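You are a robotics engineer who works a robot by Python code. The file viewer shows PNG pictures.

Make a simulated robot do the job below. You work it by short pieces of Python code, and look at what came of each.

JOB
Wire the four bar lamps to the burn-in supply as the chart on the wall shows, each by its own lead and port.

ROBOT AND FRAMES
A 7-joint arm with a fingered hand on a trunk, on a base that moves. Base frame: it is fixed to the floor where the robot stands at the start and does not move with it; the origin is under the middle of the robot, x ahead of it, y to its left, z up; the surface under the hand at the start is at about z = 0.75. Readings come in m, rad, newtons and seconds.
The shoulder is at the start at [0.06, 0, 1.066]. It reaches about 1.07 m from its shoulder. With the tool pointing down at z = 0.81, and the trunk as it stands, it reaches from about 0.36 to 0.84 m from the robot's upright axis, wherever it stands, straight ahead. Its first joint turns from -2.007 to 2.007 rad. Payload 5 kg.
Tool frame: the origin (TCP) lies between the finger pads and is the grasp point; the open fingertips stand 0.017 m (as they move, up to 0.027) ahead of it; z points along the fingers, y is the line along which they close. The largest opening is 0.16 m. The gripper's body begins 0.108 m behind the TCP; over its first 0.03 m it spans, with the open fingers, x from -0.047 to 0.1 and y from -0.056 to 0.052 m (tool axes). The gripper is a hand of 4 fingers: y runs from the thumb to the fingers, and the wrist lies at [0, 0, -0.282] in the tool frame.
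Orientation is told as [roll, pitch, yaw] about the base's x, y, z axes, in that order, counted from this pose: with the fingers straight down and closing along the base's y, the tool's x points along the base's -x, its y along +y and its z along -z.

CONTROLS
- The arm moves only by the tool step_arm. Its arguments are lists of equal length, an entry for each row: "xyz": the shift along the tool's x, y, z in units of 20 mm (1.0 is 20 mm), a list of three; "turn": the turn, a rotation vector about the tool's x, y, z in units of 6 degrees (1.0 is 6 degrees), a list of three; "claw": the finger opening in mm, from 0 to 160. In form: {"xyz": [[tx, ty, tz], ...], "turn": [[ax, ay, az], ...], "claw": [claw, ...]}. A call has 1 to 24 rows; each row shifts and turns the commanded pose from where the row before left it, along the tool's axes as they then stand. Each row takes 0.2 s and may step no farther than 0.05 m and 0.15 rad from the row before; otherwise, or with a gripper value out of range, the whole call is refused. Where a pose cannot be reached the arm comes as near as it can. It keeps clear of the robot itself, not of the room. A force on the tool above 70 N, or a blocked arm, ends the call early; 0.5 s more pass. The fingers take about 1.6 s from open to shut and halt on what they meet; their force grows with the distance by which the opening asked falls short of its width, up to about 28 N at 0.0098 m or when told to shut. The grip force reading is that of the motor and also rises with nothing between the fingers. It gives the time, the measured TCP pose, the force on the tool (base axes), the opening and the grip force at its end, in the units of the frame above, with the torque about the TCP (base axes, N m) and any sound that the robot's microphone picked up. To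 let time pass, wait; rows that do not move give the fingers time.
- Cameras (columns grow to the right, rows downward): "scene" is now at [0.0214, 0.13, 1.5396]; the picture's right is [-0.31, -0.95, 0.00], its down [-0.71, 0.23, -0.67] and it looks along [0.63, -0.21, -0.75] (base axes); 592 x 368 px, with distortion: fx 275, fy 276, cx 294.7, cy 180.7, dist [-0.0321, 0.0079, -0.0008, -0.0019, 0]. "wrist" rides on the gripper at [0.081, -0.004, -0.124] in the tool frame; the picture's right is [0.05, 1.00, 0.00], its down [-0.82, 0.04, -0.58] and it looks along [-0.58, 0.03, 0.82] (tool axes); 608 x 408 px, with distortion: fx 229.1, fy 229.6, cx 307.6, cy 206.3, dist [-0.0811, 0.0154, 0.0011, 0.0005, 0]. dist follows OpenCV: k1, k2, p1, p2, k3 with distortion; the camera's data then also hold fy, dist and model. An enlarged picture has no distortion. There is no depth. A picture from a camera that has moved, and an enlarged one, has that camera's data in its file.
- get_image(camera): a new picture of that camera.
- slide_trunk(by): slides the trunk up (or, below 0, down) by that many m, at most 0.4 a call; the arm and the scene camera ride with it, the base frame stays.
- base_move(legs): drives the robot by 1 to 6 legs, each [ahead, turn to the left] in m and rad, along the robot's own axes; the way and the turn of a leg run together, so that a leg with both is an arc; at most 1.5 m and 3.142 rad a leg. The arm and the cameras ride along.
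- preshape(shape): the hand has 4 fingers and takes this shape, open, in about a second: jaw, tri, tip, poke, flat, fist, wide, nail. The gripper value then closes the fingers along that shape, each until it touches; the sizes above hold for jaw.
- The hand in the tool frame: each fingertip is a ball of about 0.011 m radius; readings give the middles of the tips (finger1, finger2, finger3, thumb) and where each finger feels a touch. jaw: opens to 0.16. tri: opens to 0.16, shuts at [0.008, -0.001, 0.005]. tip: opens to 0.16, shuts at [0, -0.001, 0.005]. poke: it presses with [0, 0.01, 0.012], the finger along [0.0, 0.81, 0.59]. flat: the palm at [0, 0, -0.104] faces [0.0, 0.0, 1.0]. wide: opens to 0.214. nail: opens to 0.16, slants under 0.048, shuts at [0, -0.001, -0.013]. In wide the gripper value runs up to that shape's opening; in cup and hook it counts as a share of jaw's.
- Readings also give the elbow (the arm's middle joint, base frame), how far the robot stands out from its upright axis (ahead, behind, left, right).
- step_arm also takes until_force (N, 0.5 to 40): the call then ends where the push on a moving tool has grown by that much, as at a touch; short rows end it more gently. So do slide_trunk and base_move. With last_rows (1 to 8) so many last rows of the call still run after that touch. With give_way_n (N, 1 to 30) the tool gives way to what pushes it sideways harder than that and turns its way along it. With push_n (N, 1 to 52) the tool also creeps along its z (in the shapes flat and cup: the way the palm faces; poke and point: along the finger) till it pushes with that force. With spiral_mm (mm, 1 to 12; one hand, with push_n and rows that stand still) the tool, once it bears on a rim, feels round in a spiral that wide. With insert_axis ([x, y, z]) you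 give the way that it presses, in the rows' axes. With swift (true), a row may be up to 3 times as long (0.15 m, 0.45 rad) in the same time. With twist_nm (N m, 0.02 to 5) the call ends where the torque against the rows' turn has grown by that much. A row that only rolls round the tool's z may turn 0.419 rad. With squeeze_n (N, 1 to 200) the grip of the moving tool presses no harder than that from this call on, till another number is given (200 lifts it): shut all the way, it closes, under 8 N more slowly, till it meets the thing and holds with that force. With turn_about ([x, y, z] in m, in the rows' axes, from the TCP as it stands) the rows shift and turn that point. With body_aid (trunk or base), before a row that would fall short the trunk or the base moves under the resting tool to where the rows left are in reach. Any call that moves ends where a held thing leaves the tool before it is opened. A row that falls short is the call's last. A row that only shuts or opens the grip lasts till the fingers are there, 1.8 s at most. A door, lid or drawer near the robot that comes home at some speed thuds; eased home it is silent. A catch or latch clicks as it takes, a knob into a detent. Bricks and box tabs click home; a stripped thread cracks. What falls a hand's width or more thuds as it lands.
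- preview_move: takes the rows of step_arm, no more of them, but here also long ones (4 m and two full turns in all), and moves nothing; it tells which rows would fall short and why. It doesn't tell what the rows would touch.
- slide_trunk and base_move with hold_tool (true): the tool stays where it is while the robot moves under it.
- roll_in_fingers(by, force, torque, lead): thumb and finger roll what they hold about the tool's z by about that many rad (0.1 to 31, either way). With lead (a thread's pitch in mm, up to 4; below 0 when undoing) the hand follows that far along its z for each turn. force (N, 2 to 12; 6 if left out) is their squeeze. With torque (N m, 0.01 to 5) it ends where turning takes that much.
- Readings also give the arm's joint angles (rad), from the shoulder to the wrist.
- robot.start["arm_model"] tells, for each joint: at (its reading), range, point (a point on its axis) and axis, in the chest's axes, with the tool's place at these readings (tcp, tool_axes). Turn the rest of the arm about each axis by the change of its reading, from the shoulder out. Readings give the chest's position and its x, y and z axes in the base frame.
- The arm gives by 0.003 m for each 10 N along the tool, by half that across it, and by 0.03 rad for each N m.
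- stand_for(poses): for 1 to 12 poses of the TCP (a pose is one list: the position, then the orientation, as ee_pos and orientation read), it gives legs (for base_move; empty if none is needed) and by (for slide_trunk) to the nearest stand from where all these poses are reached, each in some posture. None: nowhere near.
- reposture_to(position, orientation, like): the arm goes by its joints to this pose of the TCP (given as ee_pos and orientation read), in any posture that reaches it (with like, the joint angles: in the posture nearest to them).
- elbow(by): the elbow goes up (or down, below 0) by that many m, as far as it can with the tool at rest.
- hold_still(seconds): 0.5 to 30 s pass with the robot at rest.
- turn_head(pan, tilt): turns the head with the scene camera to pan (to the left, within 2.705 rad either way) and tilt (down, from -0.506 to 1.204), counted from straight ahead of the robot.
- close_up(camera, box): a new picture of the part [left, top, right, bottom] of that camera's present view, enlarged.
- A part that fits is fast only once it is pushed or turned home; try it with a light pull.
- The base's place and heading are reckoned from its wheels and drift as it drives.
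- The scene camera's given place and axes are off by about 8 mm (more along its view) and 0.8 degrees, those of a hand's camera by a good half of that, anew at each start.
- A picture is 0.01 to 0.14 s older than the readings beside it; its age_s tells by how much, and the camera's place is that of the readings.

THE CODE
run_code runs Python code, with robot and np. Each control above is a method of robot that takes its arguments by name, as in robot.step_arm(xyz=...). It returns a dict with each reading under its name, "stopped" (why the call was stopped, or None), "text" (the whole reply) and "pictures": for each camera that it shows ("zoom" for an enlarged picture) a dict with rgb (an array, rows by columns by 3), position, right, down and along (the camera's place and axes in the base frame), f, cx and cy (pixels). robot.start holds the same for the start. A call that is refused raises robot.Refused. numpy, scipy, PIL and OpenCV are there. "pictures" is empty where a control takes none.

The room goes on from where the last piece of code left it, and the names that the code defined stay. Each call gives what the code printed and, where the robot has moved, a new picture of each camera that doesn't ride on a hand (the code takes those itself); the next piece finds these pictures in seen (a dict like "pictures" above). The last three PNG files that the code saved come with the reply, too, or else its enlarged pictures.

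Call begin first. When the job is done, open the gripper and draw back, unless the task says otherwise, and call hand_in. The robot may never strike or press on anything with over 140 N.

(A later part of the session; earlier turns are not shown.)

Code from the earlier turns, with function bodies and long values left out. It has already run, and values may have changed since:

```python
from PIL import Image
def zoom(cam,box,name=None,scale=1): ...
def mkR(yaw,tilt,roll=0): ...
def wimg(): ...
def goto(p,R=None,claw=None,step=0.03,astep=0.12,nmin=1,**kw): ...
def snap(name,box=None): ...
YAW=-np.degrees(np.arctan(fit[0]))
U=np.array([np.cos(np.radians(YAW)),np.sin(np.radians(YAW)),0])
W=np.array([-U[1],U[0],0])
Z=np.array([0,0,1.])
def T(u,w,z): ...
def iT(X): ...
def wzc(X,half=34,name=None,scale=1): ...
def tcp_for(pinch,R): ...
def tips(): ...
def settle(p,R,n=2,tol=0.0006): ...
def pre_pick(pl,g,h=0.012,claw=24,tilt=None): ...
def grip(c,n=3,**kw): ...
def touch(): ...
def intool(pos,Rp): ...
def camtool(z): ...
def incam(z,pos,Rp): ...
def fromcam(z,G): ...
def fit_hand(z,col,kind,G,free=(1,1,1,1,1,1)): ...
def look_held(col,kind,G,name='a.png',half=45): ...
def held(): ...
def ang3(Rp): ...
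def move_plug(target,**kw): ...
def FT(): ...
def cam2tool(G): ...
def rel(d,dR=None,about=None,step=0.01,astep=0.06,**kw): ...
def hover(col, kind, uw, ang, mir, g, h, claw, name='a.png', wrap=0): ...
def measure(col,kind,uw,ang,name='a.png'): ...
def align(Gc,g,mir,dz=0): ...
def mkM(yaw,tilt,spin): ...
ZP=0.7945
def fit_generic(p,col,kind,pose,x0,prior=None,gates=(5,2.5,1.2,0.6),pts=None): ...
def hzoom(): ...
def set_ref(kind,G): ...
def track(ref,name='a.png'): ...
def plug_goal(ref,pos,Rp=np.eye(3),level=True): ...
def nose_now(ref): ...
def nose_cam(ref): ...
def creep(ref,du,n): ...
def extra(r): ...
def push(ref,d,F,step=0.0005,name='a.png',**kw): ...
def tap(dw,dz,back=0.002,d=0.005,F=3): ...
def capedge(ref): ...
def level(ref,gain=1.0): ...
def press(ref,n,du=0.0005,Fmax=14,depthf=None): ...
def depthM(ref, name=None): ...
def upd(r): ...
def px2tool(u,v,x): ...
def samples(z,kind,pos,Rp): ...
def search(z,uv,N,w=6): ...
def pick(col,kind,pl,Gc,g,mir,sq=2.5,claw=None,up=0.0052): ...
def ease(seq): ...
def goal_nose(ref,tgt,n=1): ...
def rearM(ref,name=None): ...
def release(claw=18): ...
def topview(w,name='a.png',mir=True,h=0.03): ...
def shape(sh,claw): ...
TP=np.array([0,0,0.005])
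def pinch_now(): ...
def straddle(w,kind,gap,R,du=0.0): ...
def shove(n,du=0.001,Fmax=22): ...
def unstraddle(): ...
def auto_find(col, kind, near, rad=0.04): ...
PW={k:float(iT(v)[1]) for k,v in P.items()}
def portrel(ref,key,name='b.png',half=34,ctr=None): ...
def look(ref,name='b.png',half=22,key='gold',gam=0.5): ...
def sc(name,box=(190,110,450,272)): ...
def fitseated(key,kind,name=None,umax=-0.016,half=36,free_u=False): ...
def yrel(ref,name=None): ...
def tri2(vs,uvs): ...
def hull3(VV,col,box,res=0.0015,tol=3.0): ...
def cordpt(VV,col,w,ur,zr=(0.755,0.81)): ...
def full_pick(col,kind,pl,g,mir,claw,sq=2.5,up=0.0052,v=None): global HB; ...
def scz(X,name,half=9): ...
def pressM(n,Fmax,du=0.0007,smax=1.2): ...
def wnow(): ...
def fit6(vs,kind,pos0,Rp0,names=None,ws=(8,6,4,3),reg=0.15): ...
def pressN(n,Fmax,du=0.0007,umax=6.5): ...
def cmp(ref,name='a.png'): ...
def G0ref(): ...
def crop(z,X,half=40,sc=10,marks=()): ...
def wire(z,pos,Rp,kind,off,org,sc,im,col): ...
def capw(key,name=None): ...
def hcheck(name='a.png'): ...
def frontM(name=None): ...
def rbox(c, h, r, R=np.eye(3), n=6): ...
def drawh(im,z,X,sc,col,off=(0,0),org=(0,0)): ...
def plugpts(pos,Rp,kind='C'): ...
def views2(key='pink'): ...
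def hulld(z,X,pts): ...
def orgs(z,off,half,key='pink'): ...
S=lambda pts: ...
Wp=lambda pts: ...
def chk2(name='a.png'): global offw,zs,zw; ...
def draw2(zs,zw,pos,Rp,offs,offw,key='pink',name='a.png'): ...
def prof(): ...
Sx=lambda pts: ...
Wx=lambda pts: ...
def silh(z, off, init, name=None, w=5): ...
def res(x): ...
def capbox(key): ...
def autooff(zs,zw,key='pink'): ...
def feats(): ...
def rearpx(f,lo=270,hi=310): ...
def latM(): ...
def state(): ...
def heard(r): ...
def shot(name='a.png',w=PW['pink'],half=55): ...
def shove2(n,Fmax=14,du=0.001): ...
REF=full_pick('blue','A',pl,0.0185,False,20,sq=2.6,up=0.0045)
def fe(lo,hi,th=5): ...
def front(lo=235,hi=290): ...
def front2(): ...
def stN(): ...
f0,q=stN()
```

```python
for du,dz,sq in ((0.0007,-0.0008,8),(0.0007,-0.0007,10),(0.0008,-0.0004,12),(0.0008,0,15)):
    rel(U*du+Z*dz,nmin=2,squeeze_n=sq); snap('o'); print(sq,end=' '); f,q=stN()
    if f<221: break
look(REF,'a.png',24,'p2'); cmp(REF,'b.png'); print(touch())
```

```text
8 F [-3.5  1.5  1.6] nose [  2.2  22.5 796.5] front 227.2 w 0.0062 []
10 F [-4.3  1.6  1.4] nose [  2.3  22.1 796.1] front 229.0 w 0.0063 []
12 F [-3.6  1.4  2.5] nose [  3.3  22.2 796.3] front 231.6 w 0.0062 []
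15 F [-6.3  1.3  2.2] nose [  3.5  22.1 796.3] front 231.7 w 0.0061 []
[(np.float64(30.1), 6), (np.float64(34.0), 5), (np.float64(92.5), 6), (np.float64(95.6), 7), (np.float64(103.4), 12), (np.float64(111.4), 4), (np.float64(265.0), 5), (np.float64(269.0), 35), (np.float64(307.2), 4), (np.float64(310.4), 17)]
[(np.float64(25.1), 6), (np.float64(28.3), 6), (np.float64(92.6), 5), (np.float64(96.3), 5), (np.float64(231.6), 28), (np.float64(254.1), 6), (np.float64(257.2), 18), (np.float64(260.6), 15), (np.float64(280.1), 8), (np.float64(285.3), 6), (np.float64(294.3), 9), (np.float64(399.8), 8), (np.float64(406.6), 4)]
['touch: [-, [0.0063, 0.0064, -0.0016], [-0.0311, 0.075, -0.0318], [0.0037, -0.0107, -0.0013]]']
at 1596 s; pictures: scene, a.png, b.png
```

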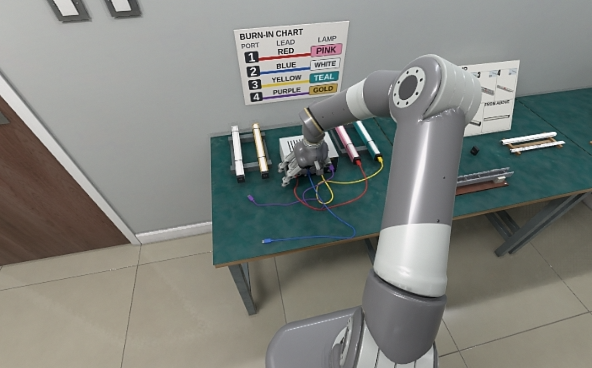

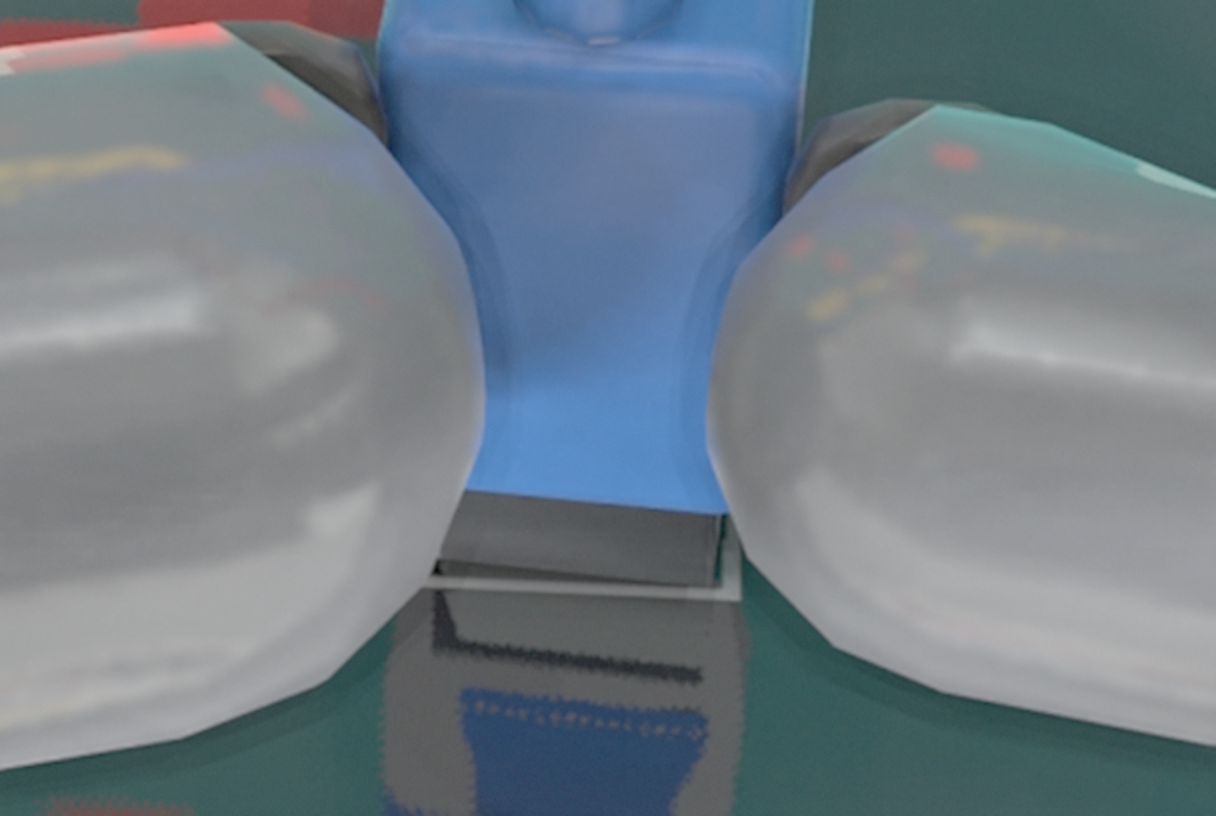

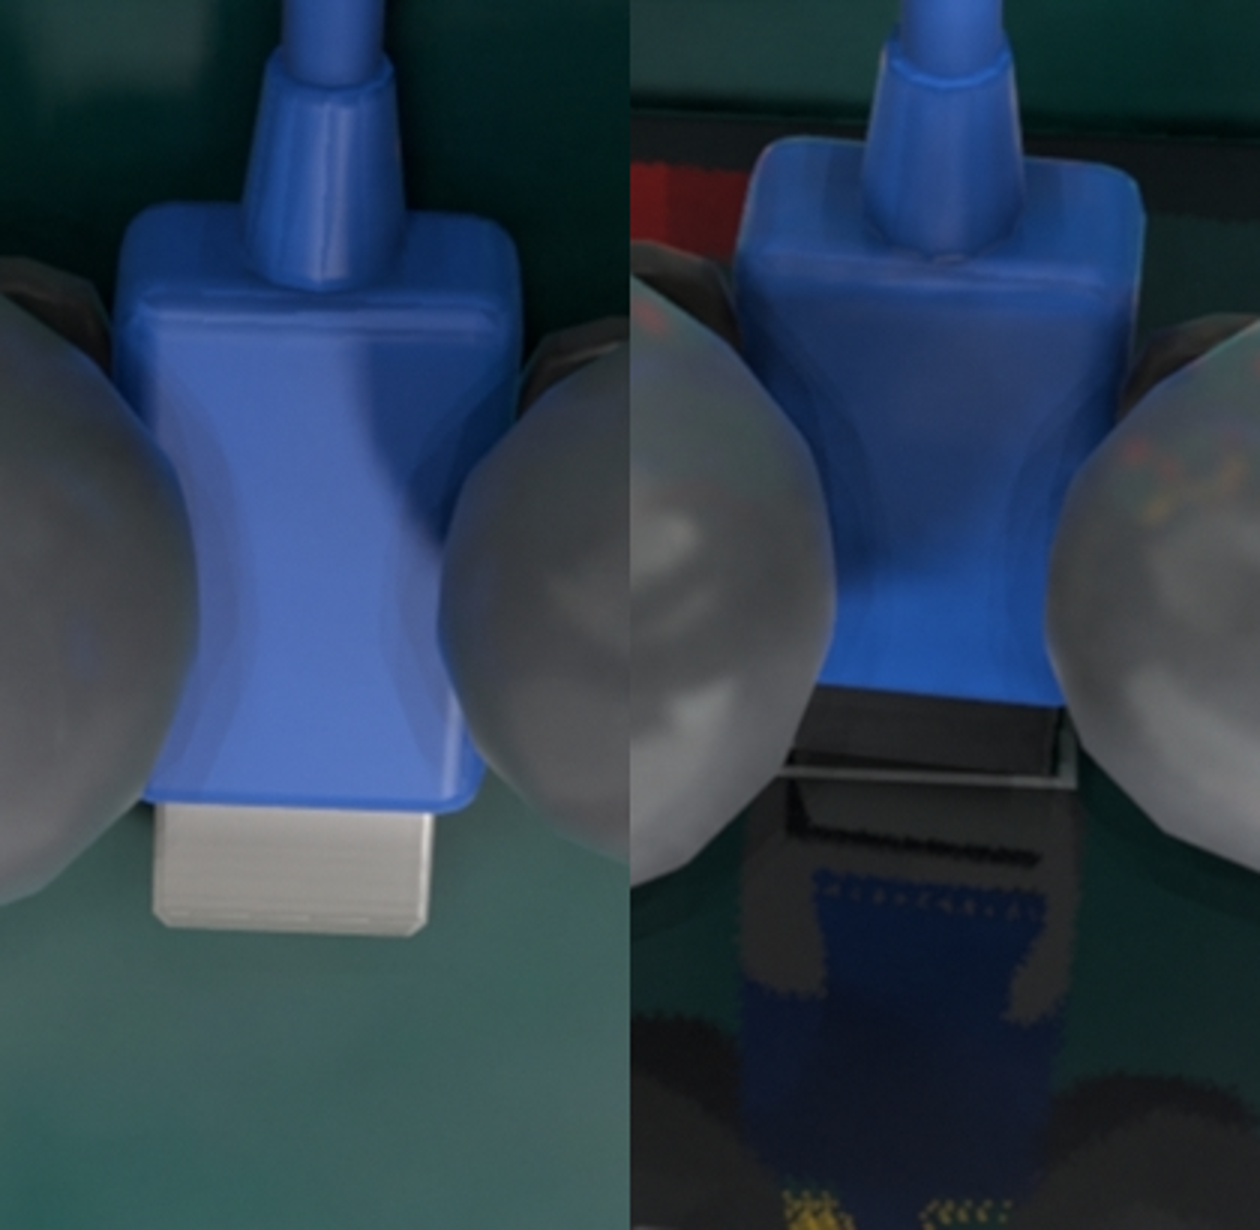

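```python
f0=f
for sq in (18,21,25,25,25,25,25,25,25,25,25,25):
    r=rel(U*0.0009,nmin=2,squeeze_n=sq); h=heard(r); snap('o'); print(sq,h,end=' '); f,q=stN()
    if f<f0-8 or h or FT()[0]<-19: break
look(REF,'a.png',24,'p2'); cmp(REF,'b.png'); print(touch())
```

```text
18 [] F [-8.5  1.8  2.6] nose [  3.3  22.4 796.4] front 231.8 w 0.0061 []
21 [] F [-11.4   1.8   2.6] nose [  3.1  22.6 796.6] front 231.6 w 0.0056 []
25 [] F [-8.9  2.4  1.1] nose [  4.3  23.1 795.8] front 229.7 w 0.0053 []
25 [] F [-10.3   1.8   2.2] nose [  4.9  23.  795.2] front 230.5 w 0.0053 []
25 [] F [-10.4   3.2   2.4] nose [  5.   22.6 795.8] front 230.7 w 0.0053 []
25 [] F [-11.3   2.6   2.6] nose [  5.1  22.7 795.7] front 230.9 w 0.0053 []
  >> heard: snap
25 ['heard: snap'] F [-9.   2.3  2.2] nose [  8.1  22.7 795.8] front 230.9 w 0.0053 []
[(np.float64(30.1), 6), (np.float64(34.0), 5), (np.float64(92.5), 6), (np.float64(95.6), 7), (np.float64(103.4), 12), (np.float64(111.4), 4), (np.float64(265.0), 5), (np.float64(269.0), 35), (np.float64(307.2), 4), (np.float64(310.4), 17)]
[(np.float64(24.7), 4), (np.float64(28.1), 5), (np.float64(86.8), 4), (np.float64(92.2), 6), (np.float64(95.5), 6), (np.float64(230.9), 29), (np.float64(249.1), 4), (np.float64(386.7), 10), (np.float64(389.5), 7), (np.float64(402.0), 47)]
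['touch: [-, [0.0047, 0.0067, -0.0017], [-0.0285, 0.0753, -0.0316], [0.0049, -0.009, -0.0011]]']
at 1603 s; pictures: scene, a.png, b.png
```

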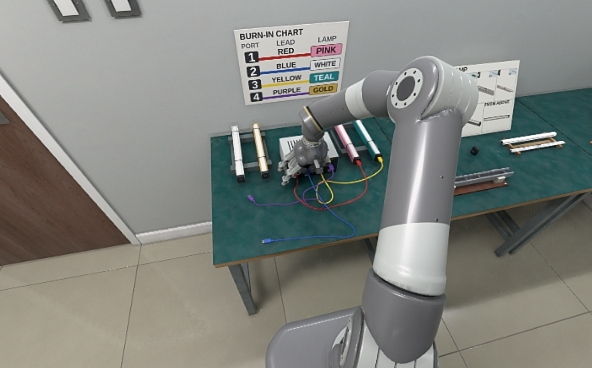

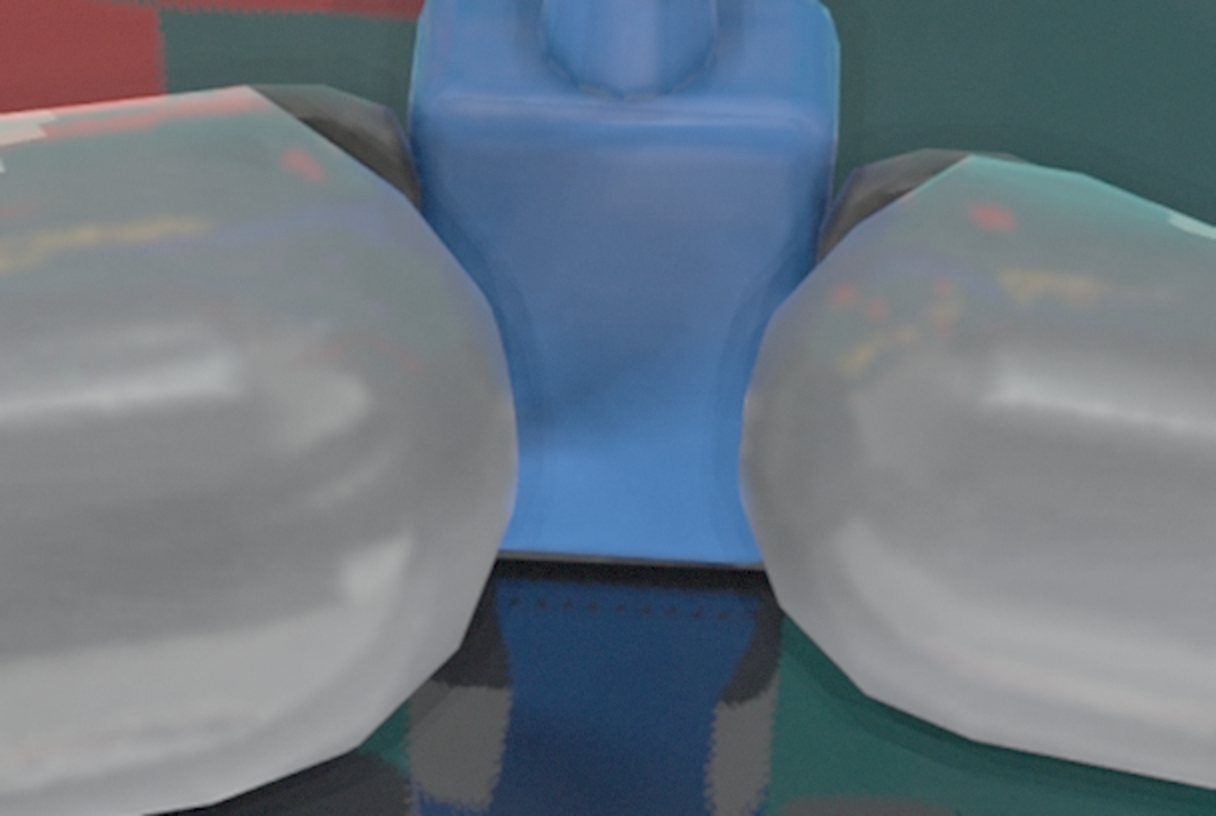

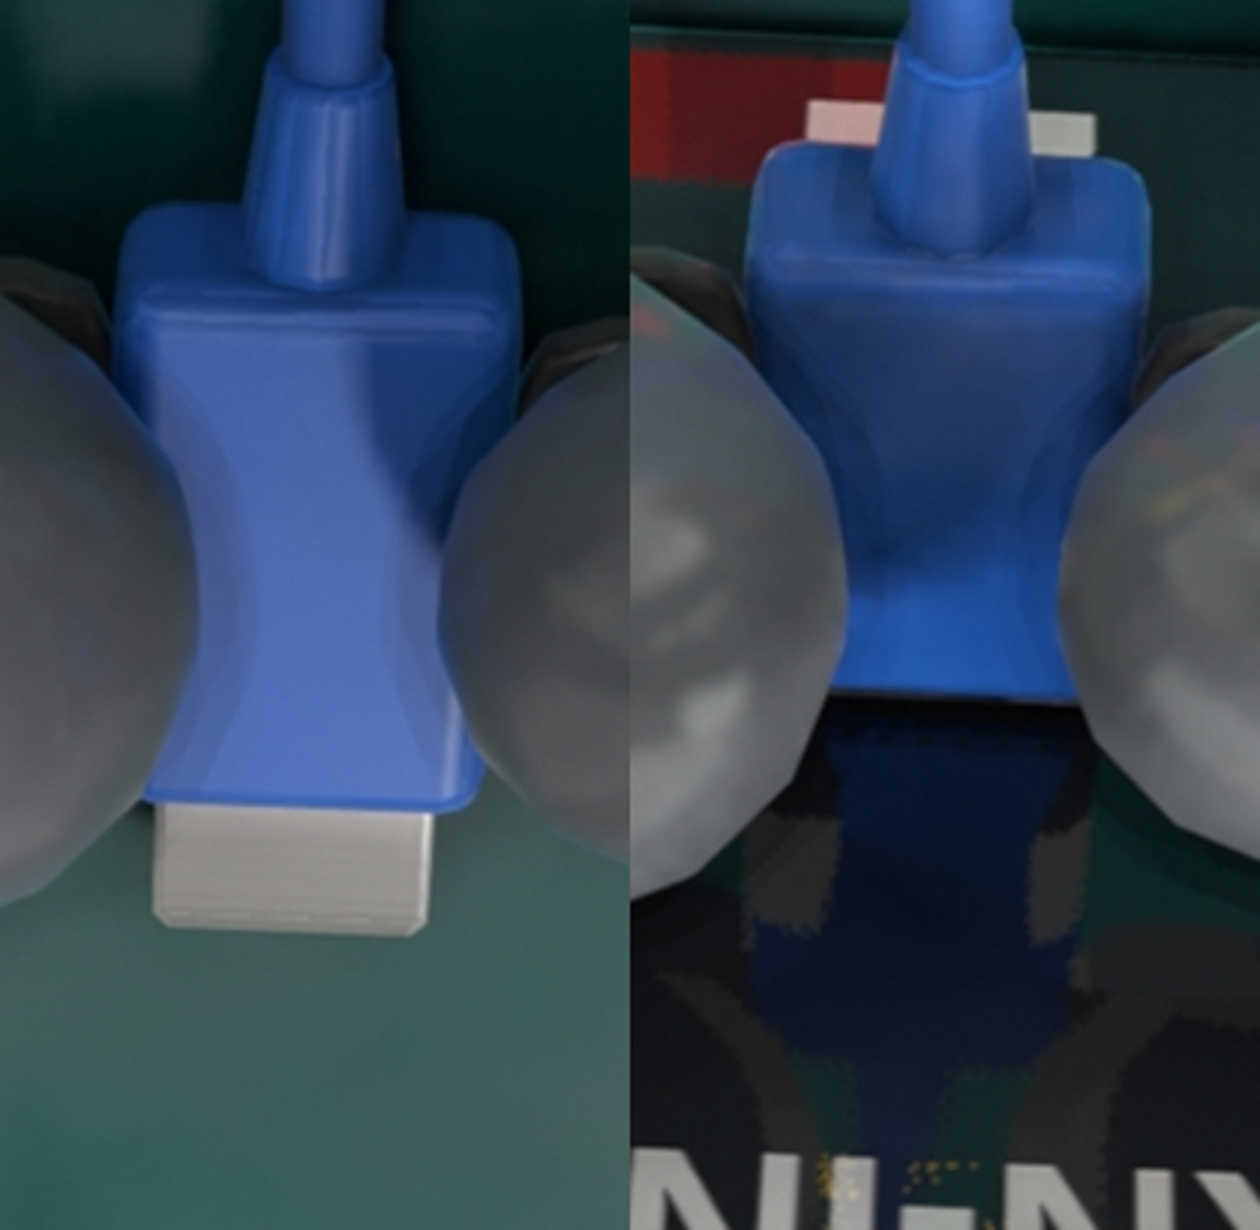

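```python
for i in range(4):
    r=rel(U*0.0008); h=heard(r); snap('o'); print(h,end=' '); f,q=stN()
    if f<f0-6 or FT()[0]<-14: break
look(REF,'a.png',24,'p2'); print(touch())
```

```text
[] F [-9.5  2.2  2.7] nose [  9.5  22.4 795.5] front 231.1 w 0.0053 []
[] F [-9.7  2.5  2.5] nose [  9.5  22.4 795.5] front 231.1 w 0.0053 []
[] F [-12.1   2.2   2.4] nose [  9.6  22.4 795.4] front 231.2 w 0.0054 []
[] F [-6.9  1.8  2.4] nose [ 12.2  22.8 795.3] front 216.3 w 0.0051 []
['touch: [-, [0.0048, 0.0063, -0.0024], [-0.0286, 0.0752, -0.032], [0.0053, -0.0095, -0.0016]]']
at 1608 s; pictures: scene, a.png
```

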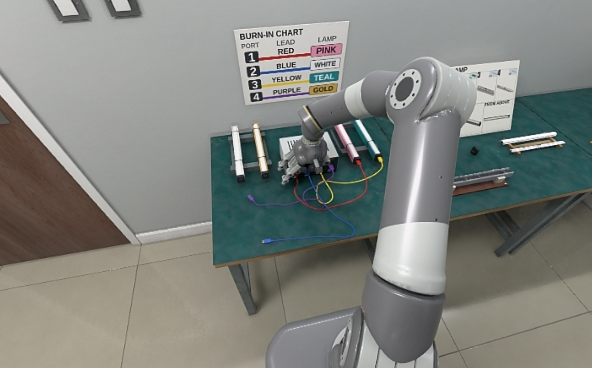

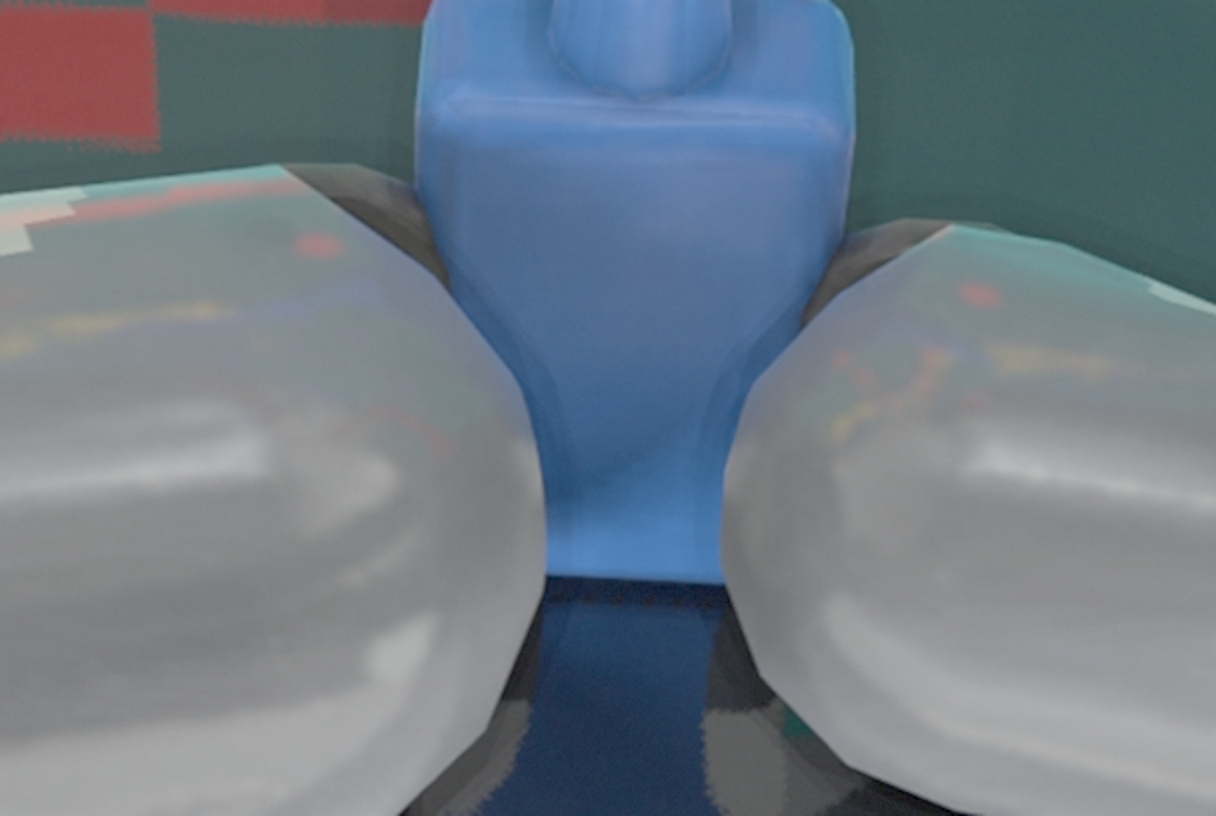

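```python
rel(-U*0.002+Z*0.0005); snap('o'); print(FT())
for sq,dw in ((14,0),(9,0),(6,0.0002),(4,0.0005),(2.5,0.0003)):
    r=rel(W*dw,nmin=3,squeeze_n=sq); h=heard(r); snap('o'); print(sq,FT(),h)
r=grip(15,5); print(heard(r)); snap('o'); print(FT(),touch()); look(REF,'b.png',30,'p2')
r=rel(Z*0.03-U*0.004,step=0.004,until_force=3); print(heard(r)); r=rel(Z*0.05-U*0.02,step=0.01,until_force=3); print(heard(r))
goto(T(-0.08,0.15,0.89),mkR(YAW,0),step=0.02); snap('o')
z=zoom('scene',[205,125,395,255]); Image.fromarray(z['rgb']).resize((1184,810),Image.BICUBIC).save('c.png')
print(auto_find('purple','C',np.array([-0.053,0.251])))
z=wimg(); Image.fromarray(z['rgb']).resize((1216,816),Image.BICUBIC).save('a.png')
```

```text
STOP stopped in row 1: the held thing left the tool; the commanded pose is now the measured one
[-0.4  1.6  0.6]
14 [0.1 2.3 1.3] []
9 [-0.1  2.   1.5] []
6 [0.6 2.5 0.7] []
4 [0.1 0.  0.5] []
2.5 [0.1 0.1 1.2] []
[]
[-0.2 -0.2  0.2] []
[]
[]
[(np.float64(0.012451903821364201), array([-0.05339154,  0.24881826]), np.float64(26.51606734933322), 324.53999999999996)]
(array([-0.05339154,  0.24881826]), np.float64(26.51606734933322))
at 1626 s; pictures: scene, b.png, c.png, a.png
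```

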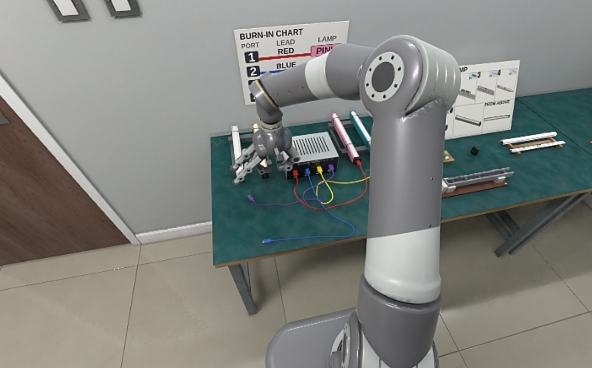

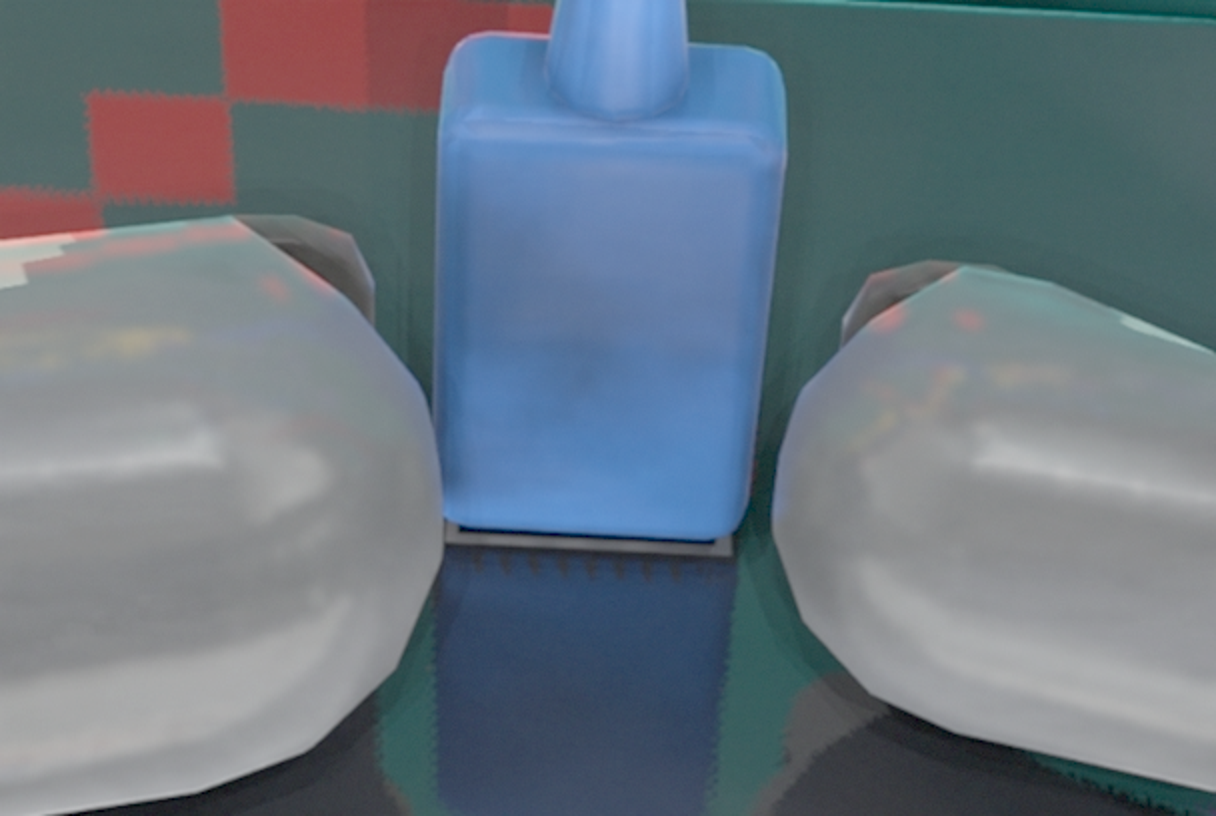

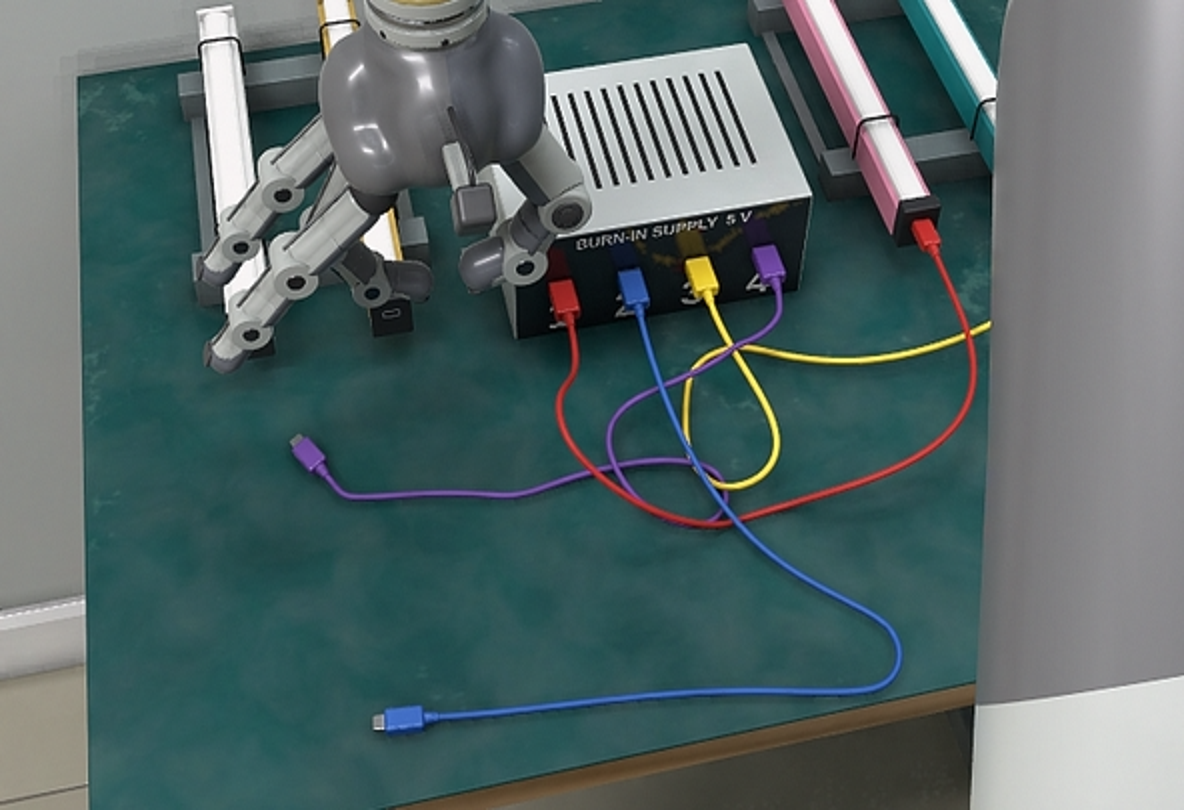

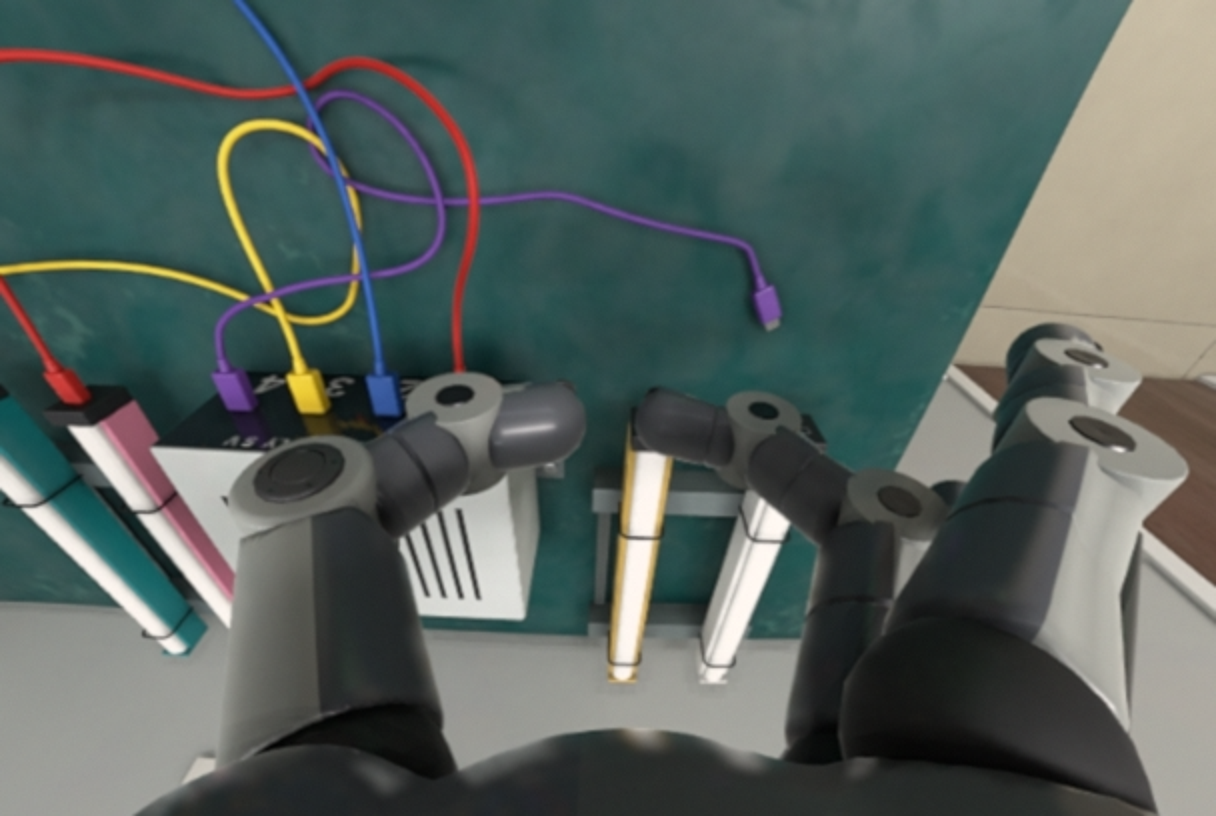

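```python
def topview(w,name,half=34):
    goto(T(0.062,w,0.872),mkR(YAW,0),claw=60,step=0.02,until_force=4); snap('o')
    z=wzc(T(-0.012,w,ZP),half); Image.fromarray((255*(z['rgb']/255.)**0.6).astype(np.uint8)).resize((1216,820),Image.BICUBIC).save(name); return z
goto(T(0.0,0.1,0.90),mkR(YAW,0),claw=60,step=0.02)
z=topview(0.046,'a.png',60); z=topview(-0.046,'b.png',60)
```

```text
at 1636 s; pictures: scene, a.png, b.png
```

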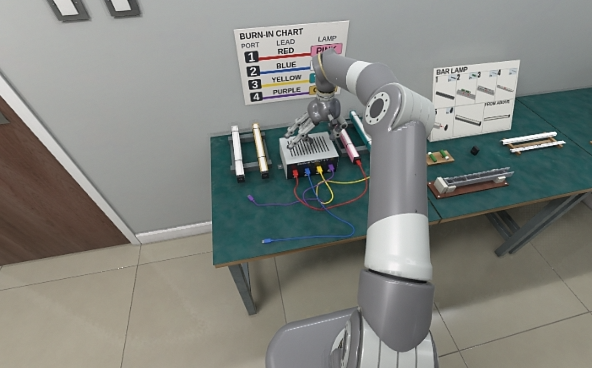

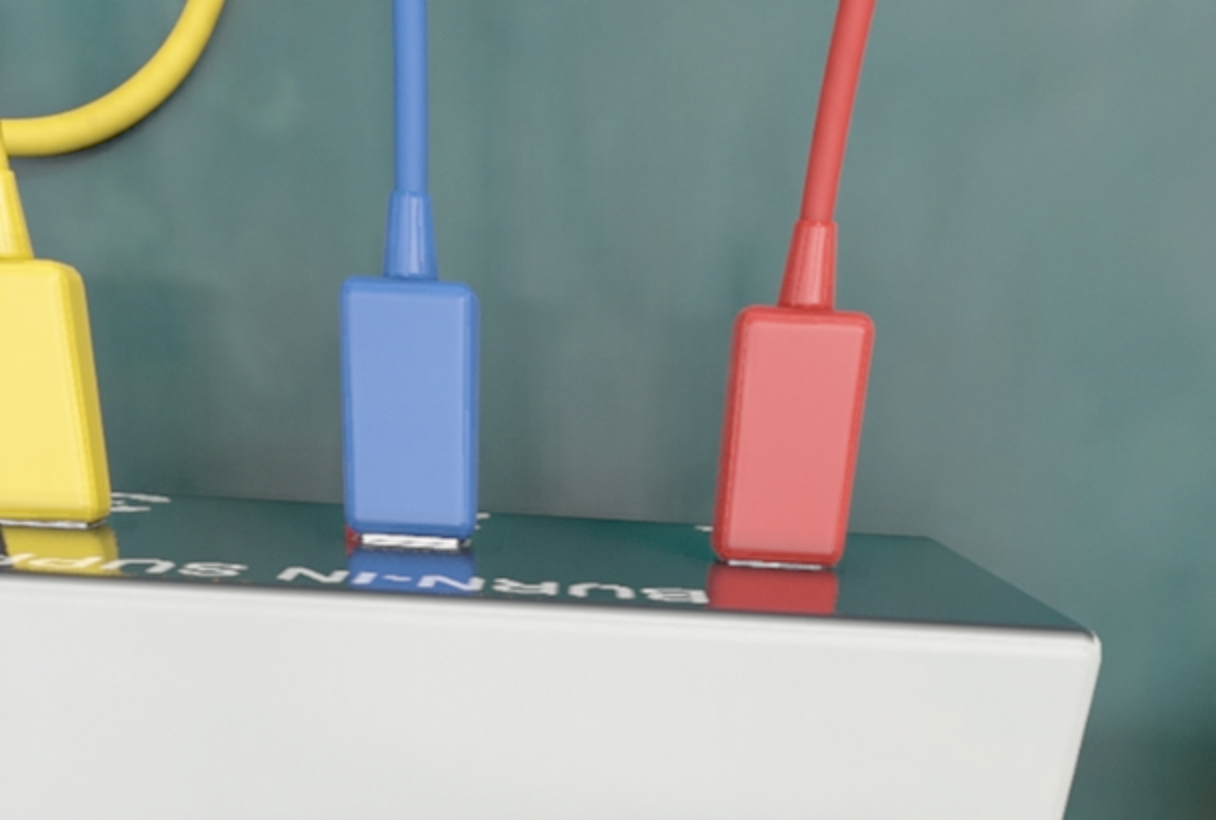

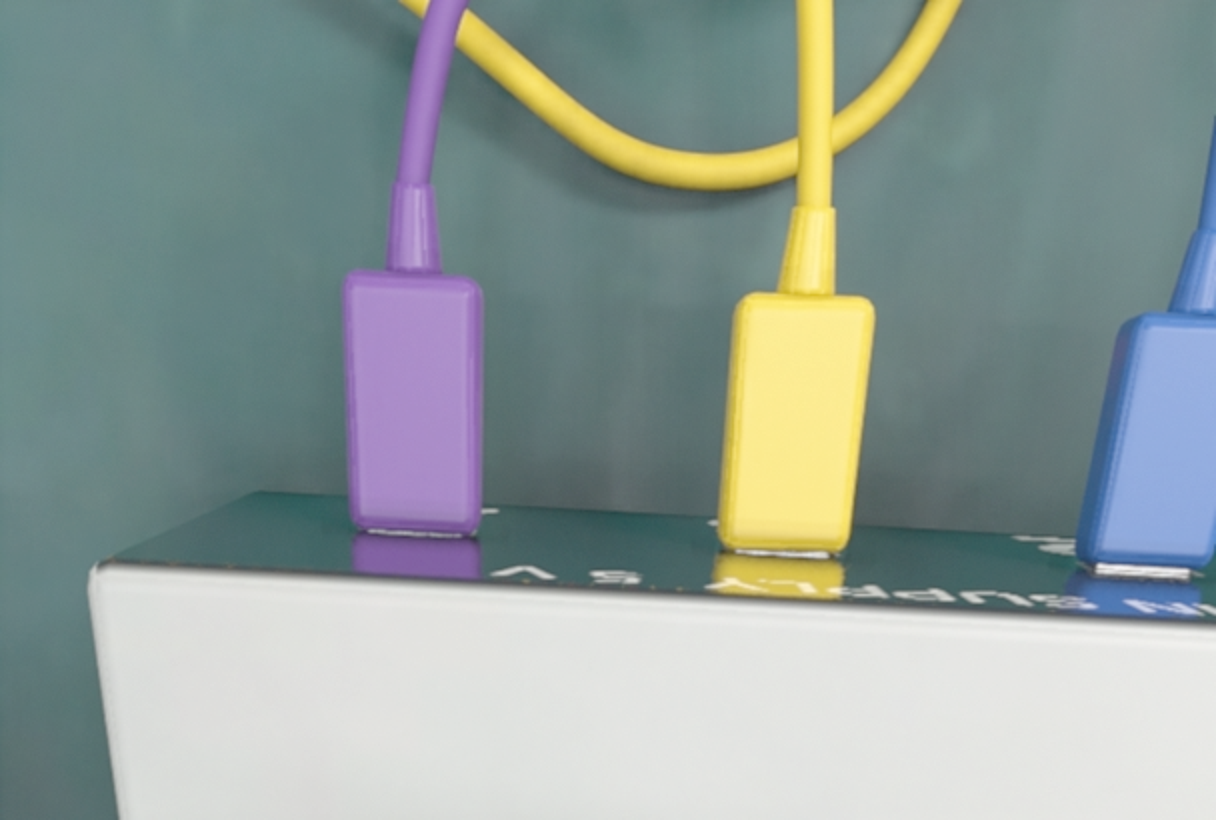

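```python
Rn=mkR(YAW,30)
goto(T(0.0,0.0,0.90),mkR(YAW,10),step=0.02); goto(T(-0.06,PW['p2'],0.885),Rn,step=0.02); shape('tip',16)
u=-(0.0014+0.026+0.016); w=PW['p2']
goto(T(u,w,ZP+0.03)-Rn@TP,Rn,claw=16,step=0.012,until_force=3); snap('o'); print(pinch_now(),FT(),[iT(t).round(3) for t in tips()])
shot('a.png',w,75); scz(T(-0.04,0.03,ZP),'b.png',28)
```

```text
[-0.04133949  0.0223434   0.82541079] [0.2 0.  0.2] [array([-0.077,  0.148,  0.828]), array([-0.041,  0.04 ,  0.825]), array([-0.026,  0.148,  0.857]), array([-0.041,  0.002,  0.827])]
at 1646 s; pictures: scene, a.png, b.png
```

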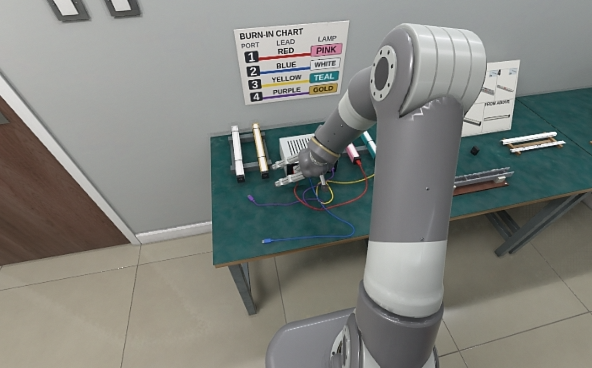

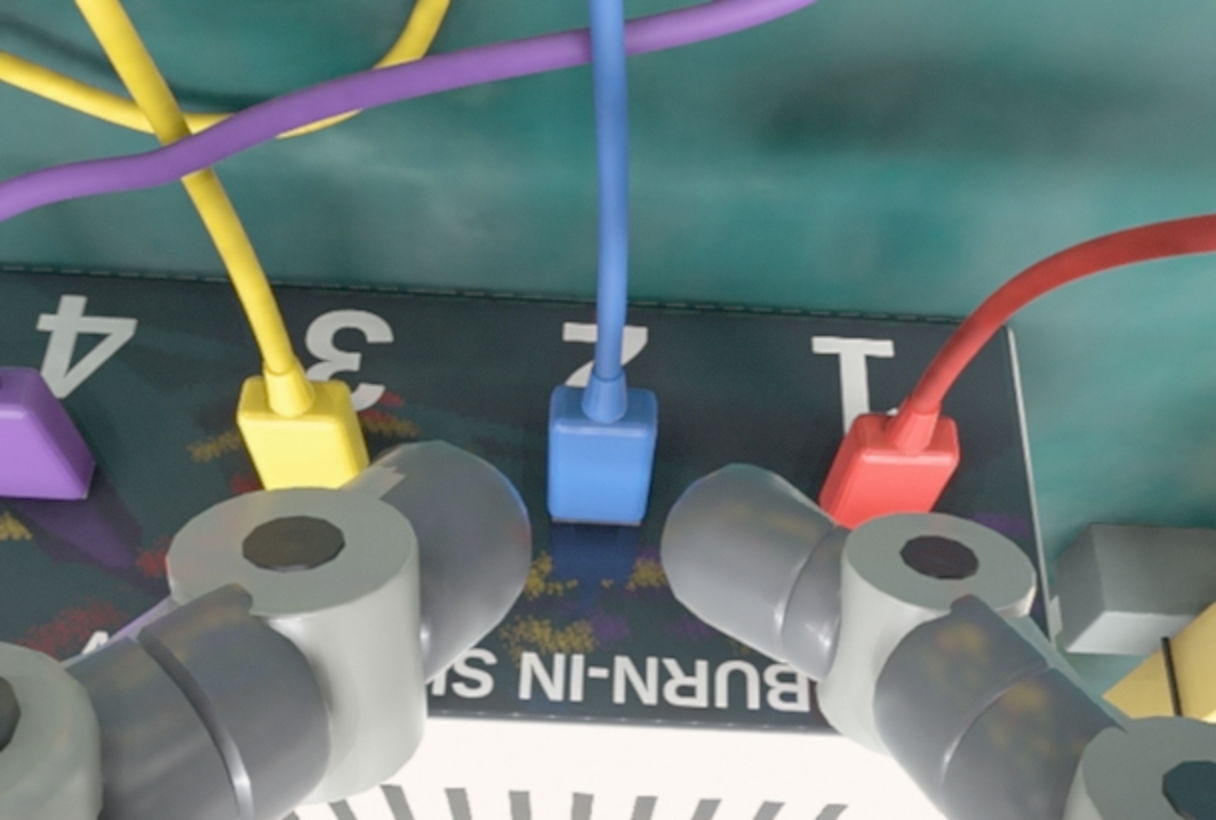

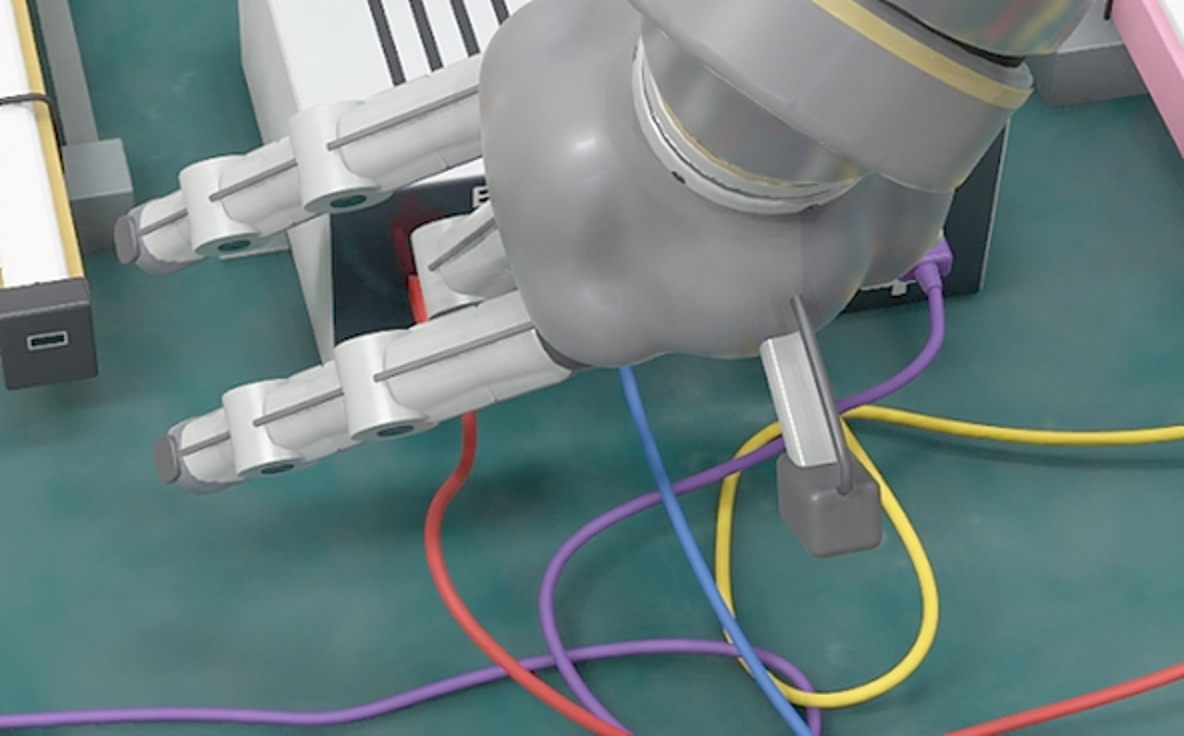

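```python
rel(W*0.001-U*0.002-Z*0.031,step=0.004,until_force=3); snap('o'); print(pinch_now(),FT(),touch(),[iT(t).round(4) for t in tips()]); shot('a.png',w,45)
```

```text
[-0.04441958  0.02394232  0.79329939] [ 0.2  0.3 -0. ] [] [array([-0.0802,  0.1495,  0.7952]), array([-0.0439,  0.0416,  0.7923]), array([-0.0286,  0.1495,  0.8247]), array([-0.0435,  0.0035,  0.794 ])]
at 1649 s; pictures: scene, a.png
```

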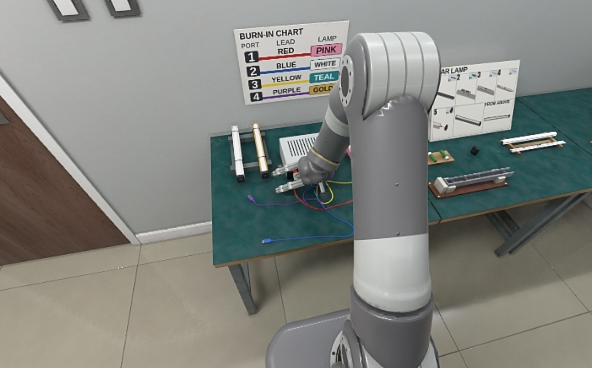

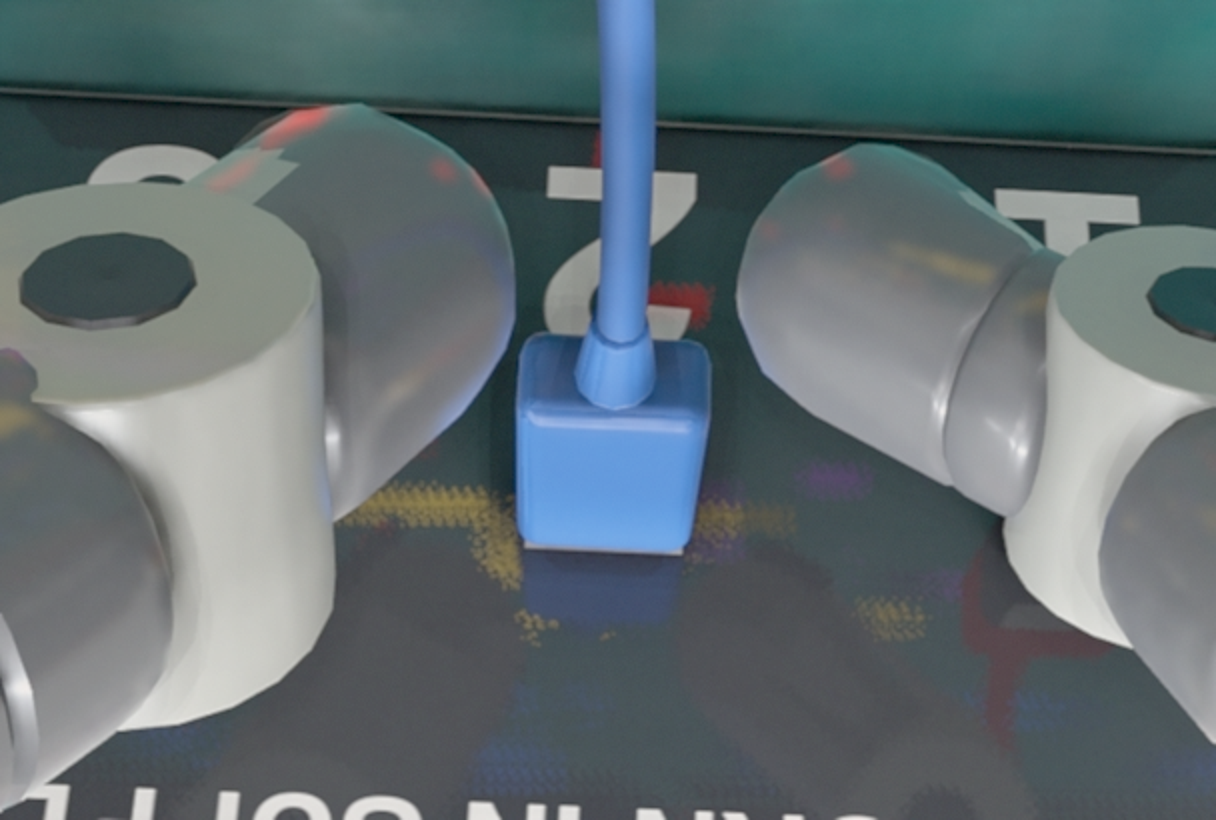

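```python
rel(Z*0.0012-W*0.0002); grip(5,4); r=rel(U*0.005,step=0.002,until_force=2); snap('o'); print(FT(),pinch_now()); shove2(14,13); shot('a.png',w,45)
```

```text
[-0.4 -0.2 -0.3] [-0.03955678  0.02338594  0.7952262 ]
0 F [-0.3 -0.1 -0.2] [-40.   23.6 794.3] 0.0047 []
1 F [-0.5  0.   0.2] [-37.4  24.  793.7] 0.0047 []
2 F [-0.2 -0.2 -0. ] [-36.8  24.1 794. ] 0.0046 []
3 F [-1.  -0.5 -0.2] [-36.2  23.4 794.3] 0.0046 []
4 F [-1.2  0.1 -0.2] [-34.4  23.2 794.2] 0.0053 []
5 F [-5.5  0.2 -0. ] [-34.3  22.2 794.5] 0.0049 []
6 F [-5.1 -0.1  0.3] [-34.2  22.1 794.5] 0.0049 []
7 F [-7.2 -0.5 -0.3] [-34.2  22.1 792.5] 0.0048 []
8 F [-8.5 -0.3  0.5] [-33.2  22.1 792.7] 0.0057 []
9 F [-9.7 -0.5  0.6] [-32.9  21.9 792.3] 0.0052 []
10 F [-9.8 -0.5  0.3] [-32.7  22.  792.9] 0.0064 []
11 F [-11.2   0.4   0.1] [-33.   21.7 793.8] 0.0065 []
12 F [-14.   -0.2   0.5] [-32.9  21.6 793.9] 0.0056 []
at 1666 s; pictures: scene, a.png
```

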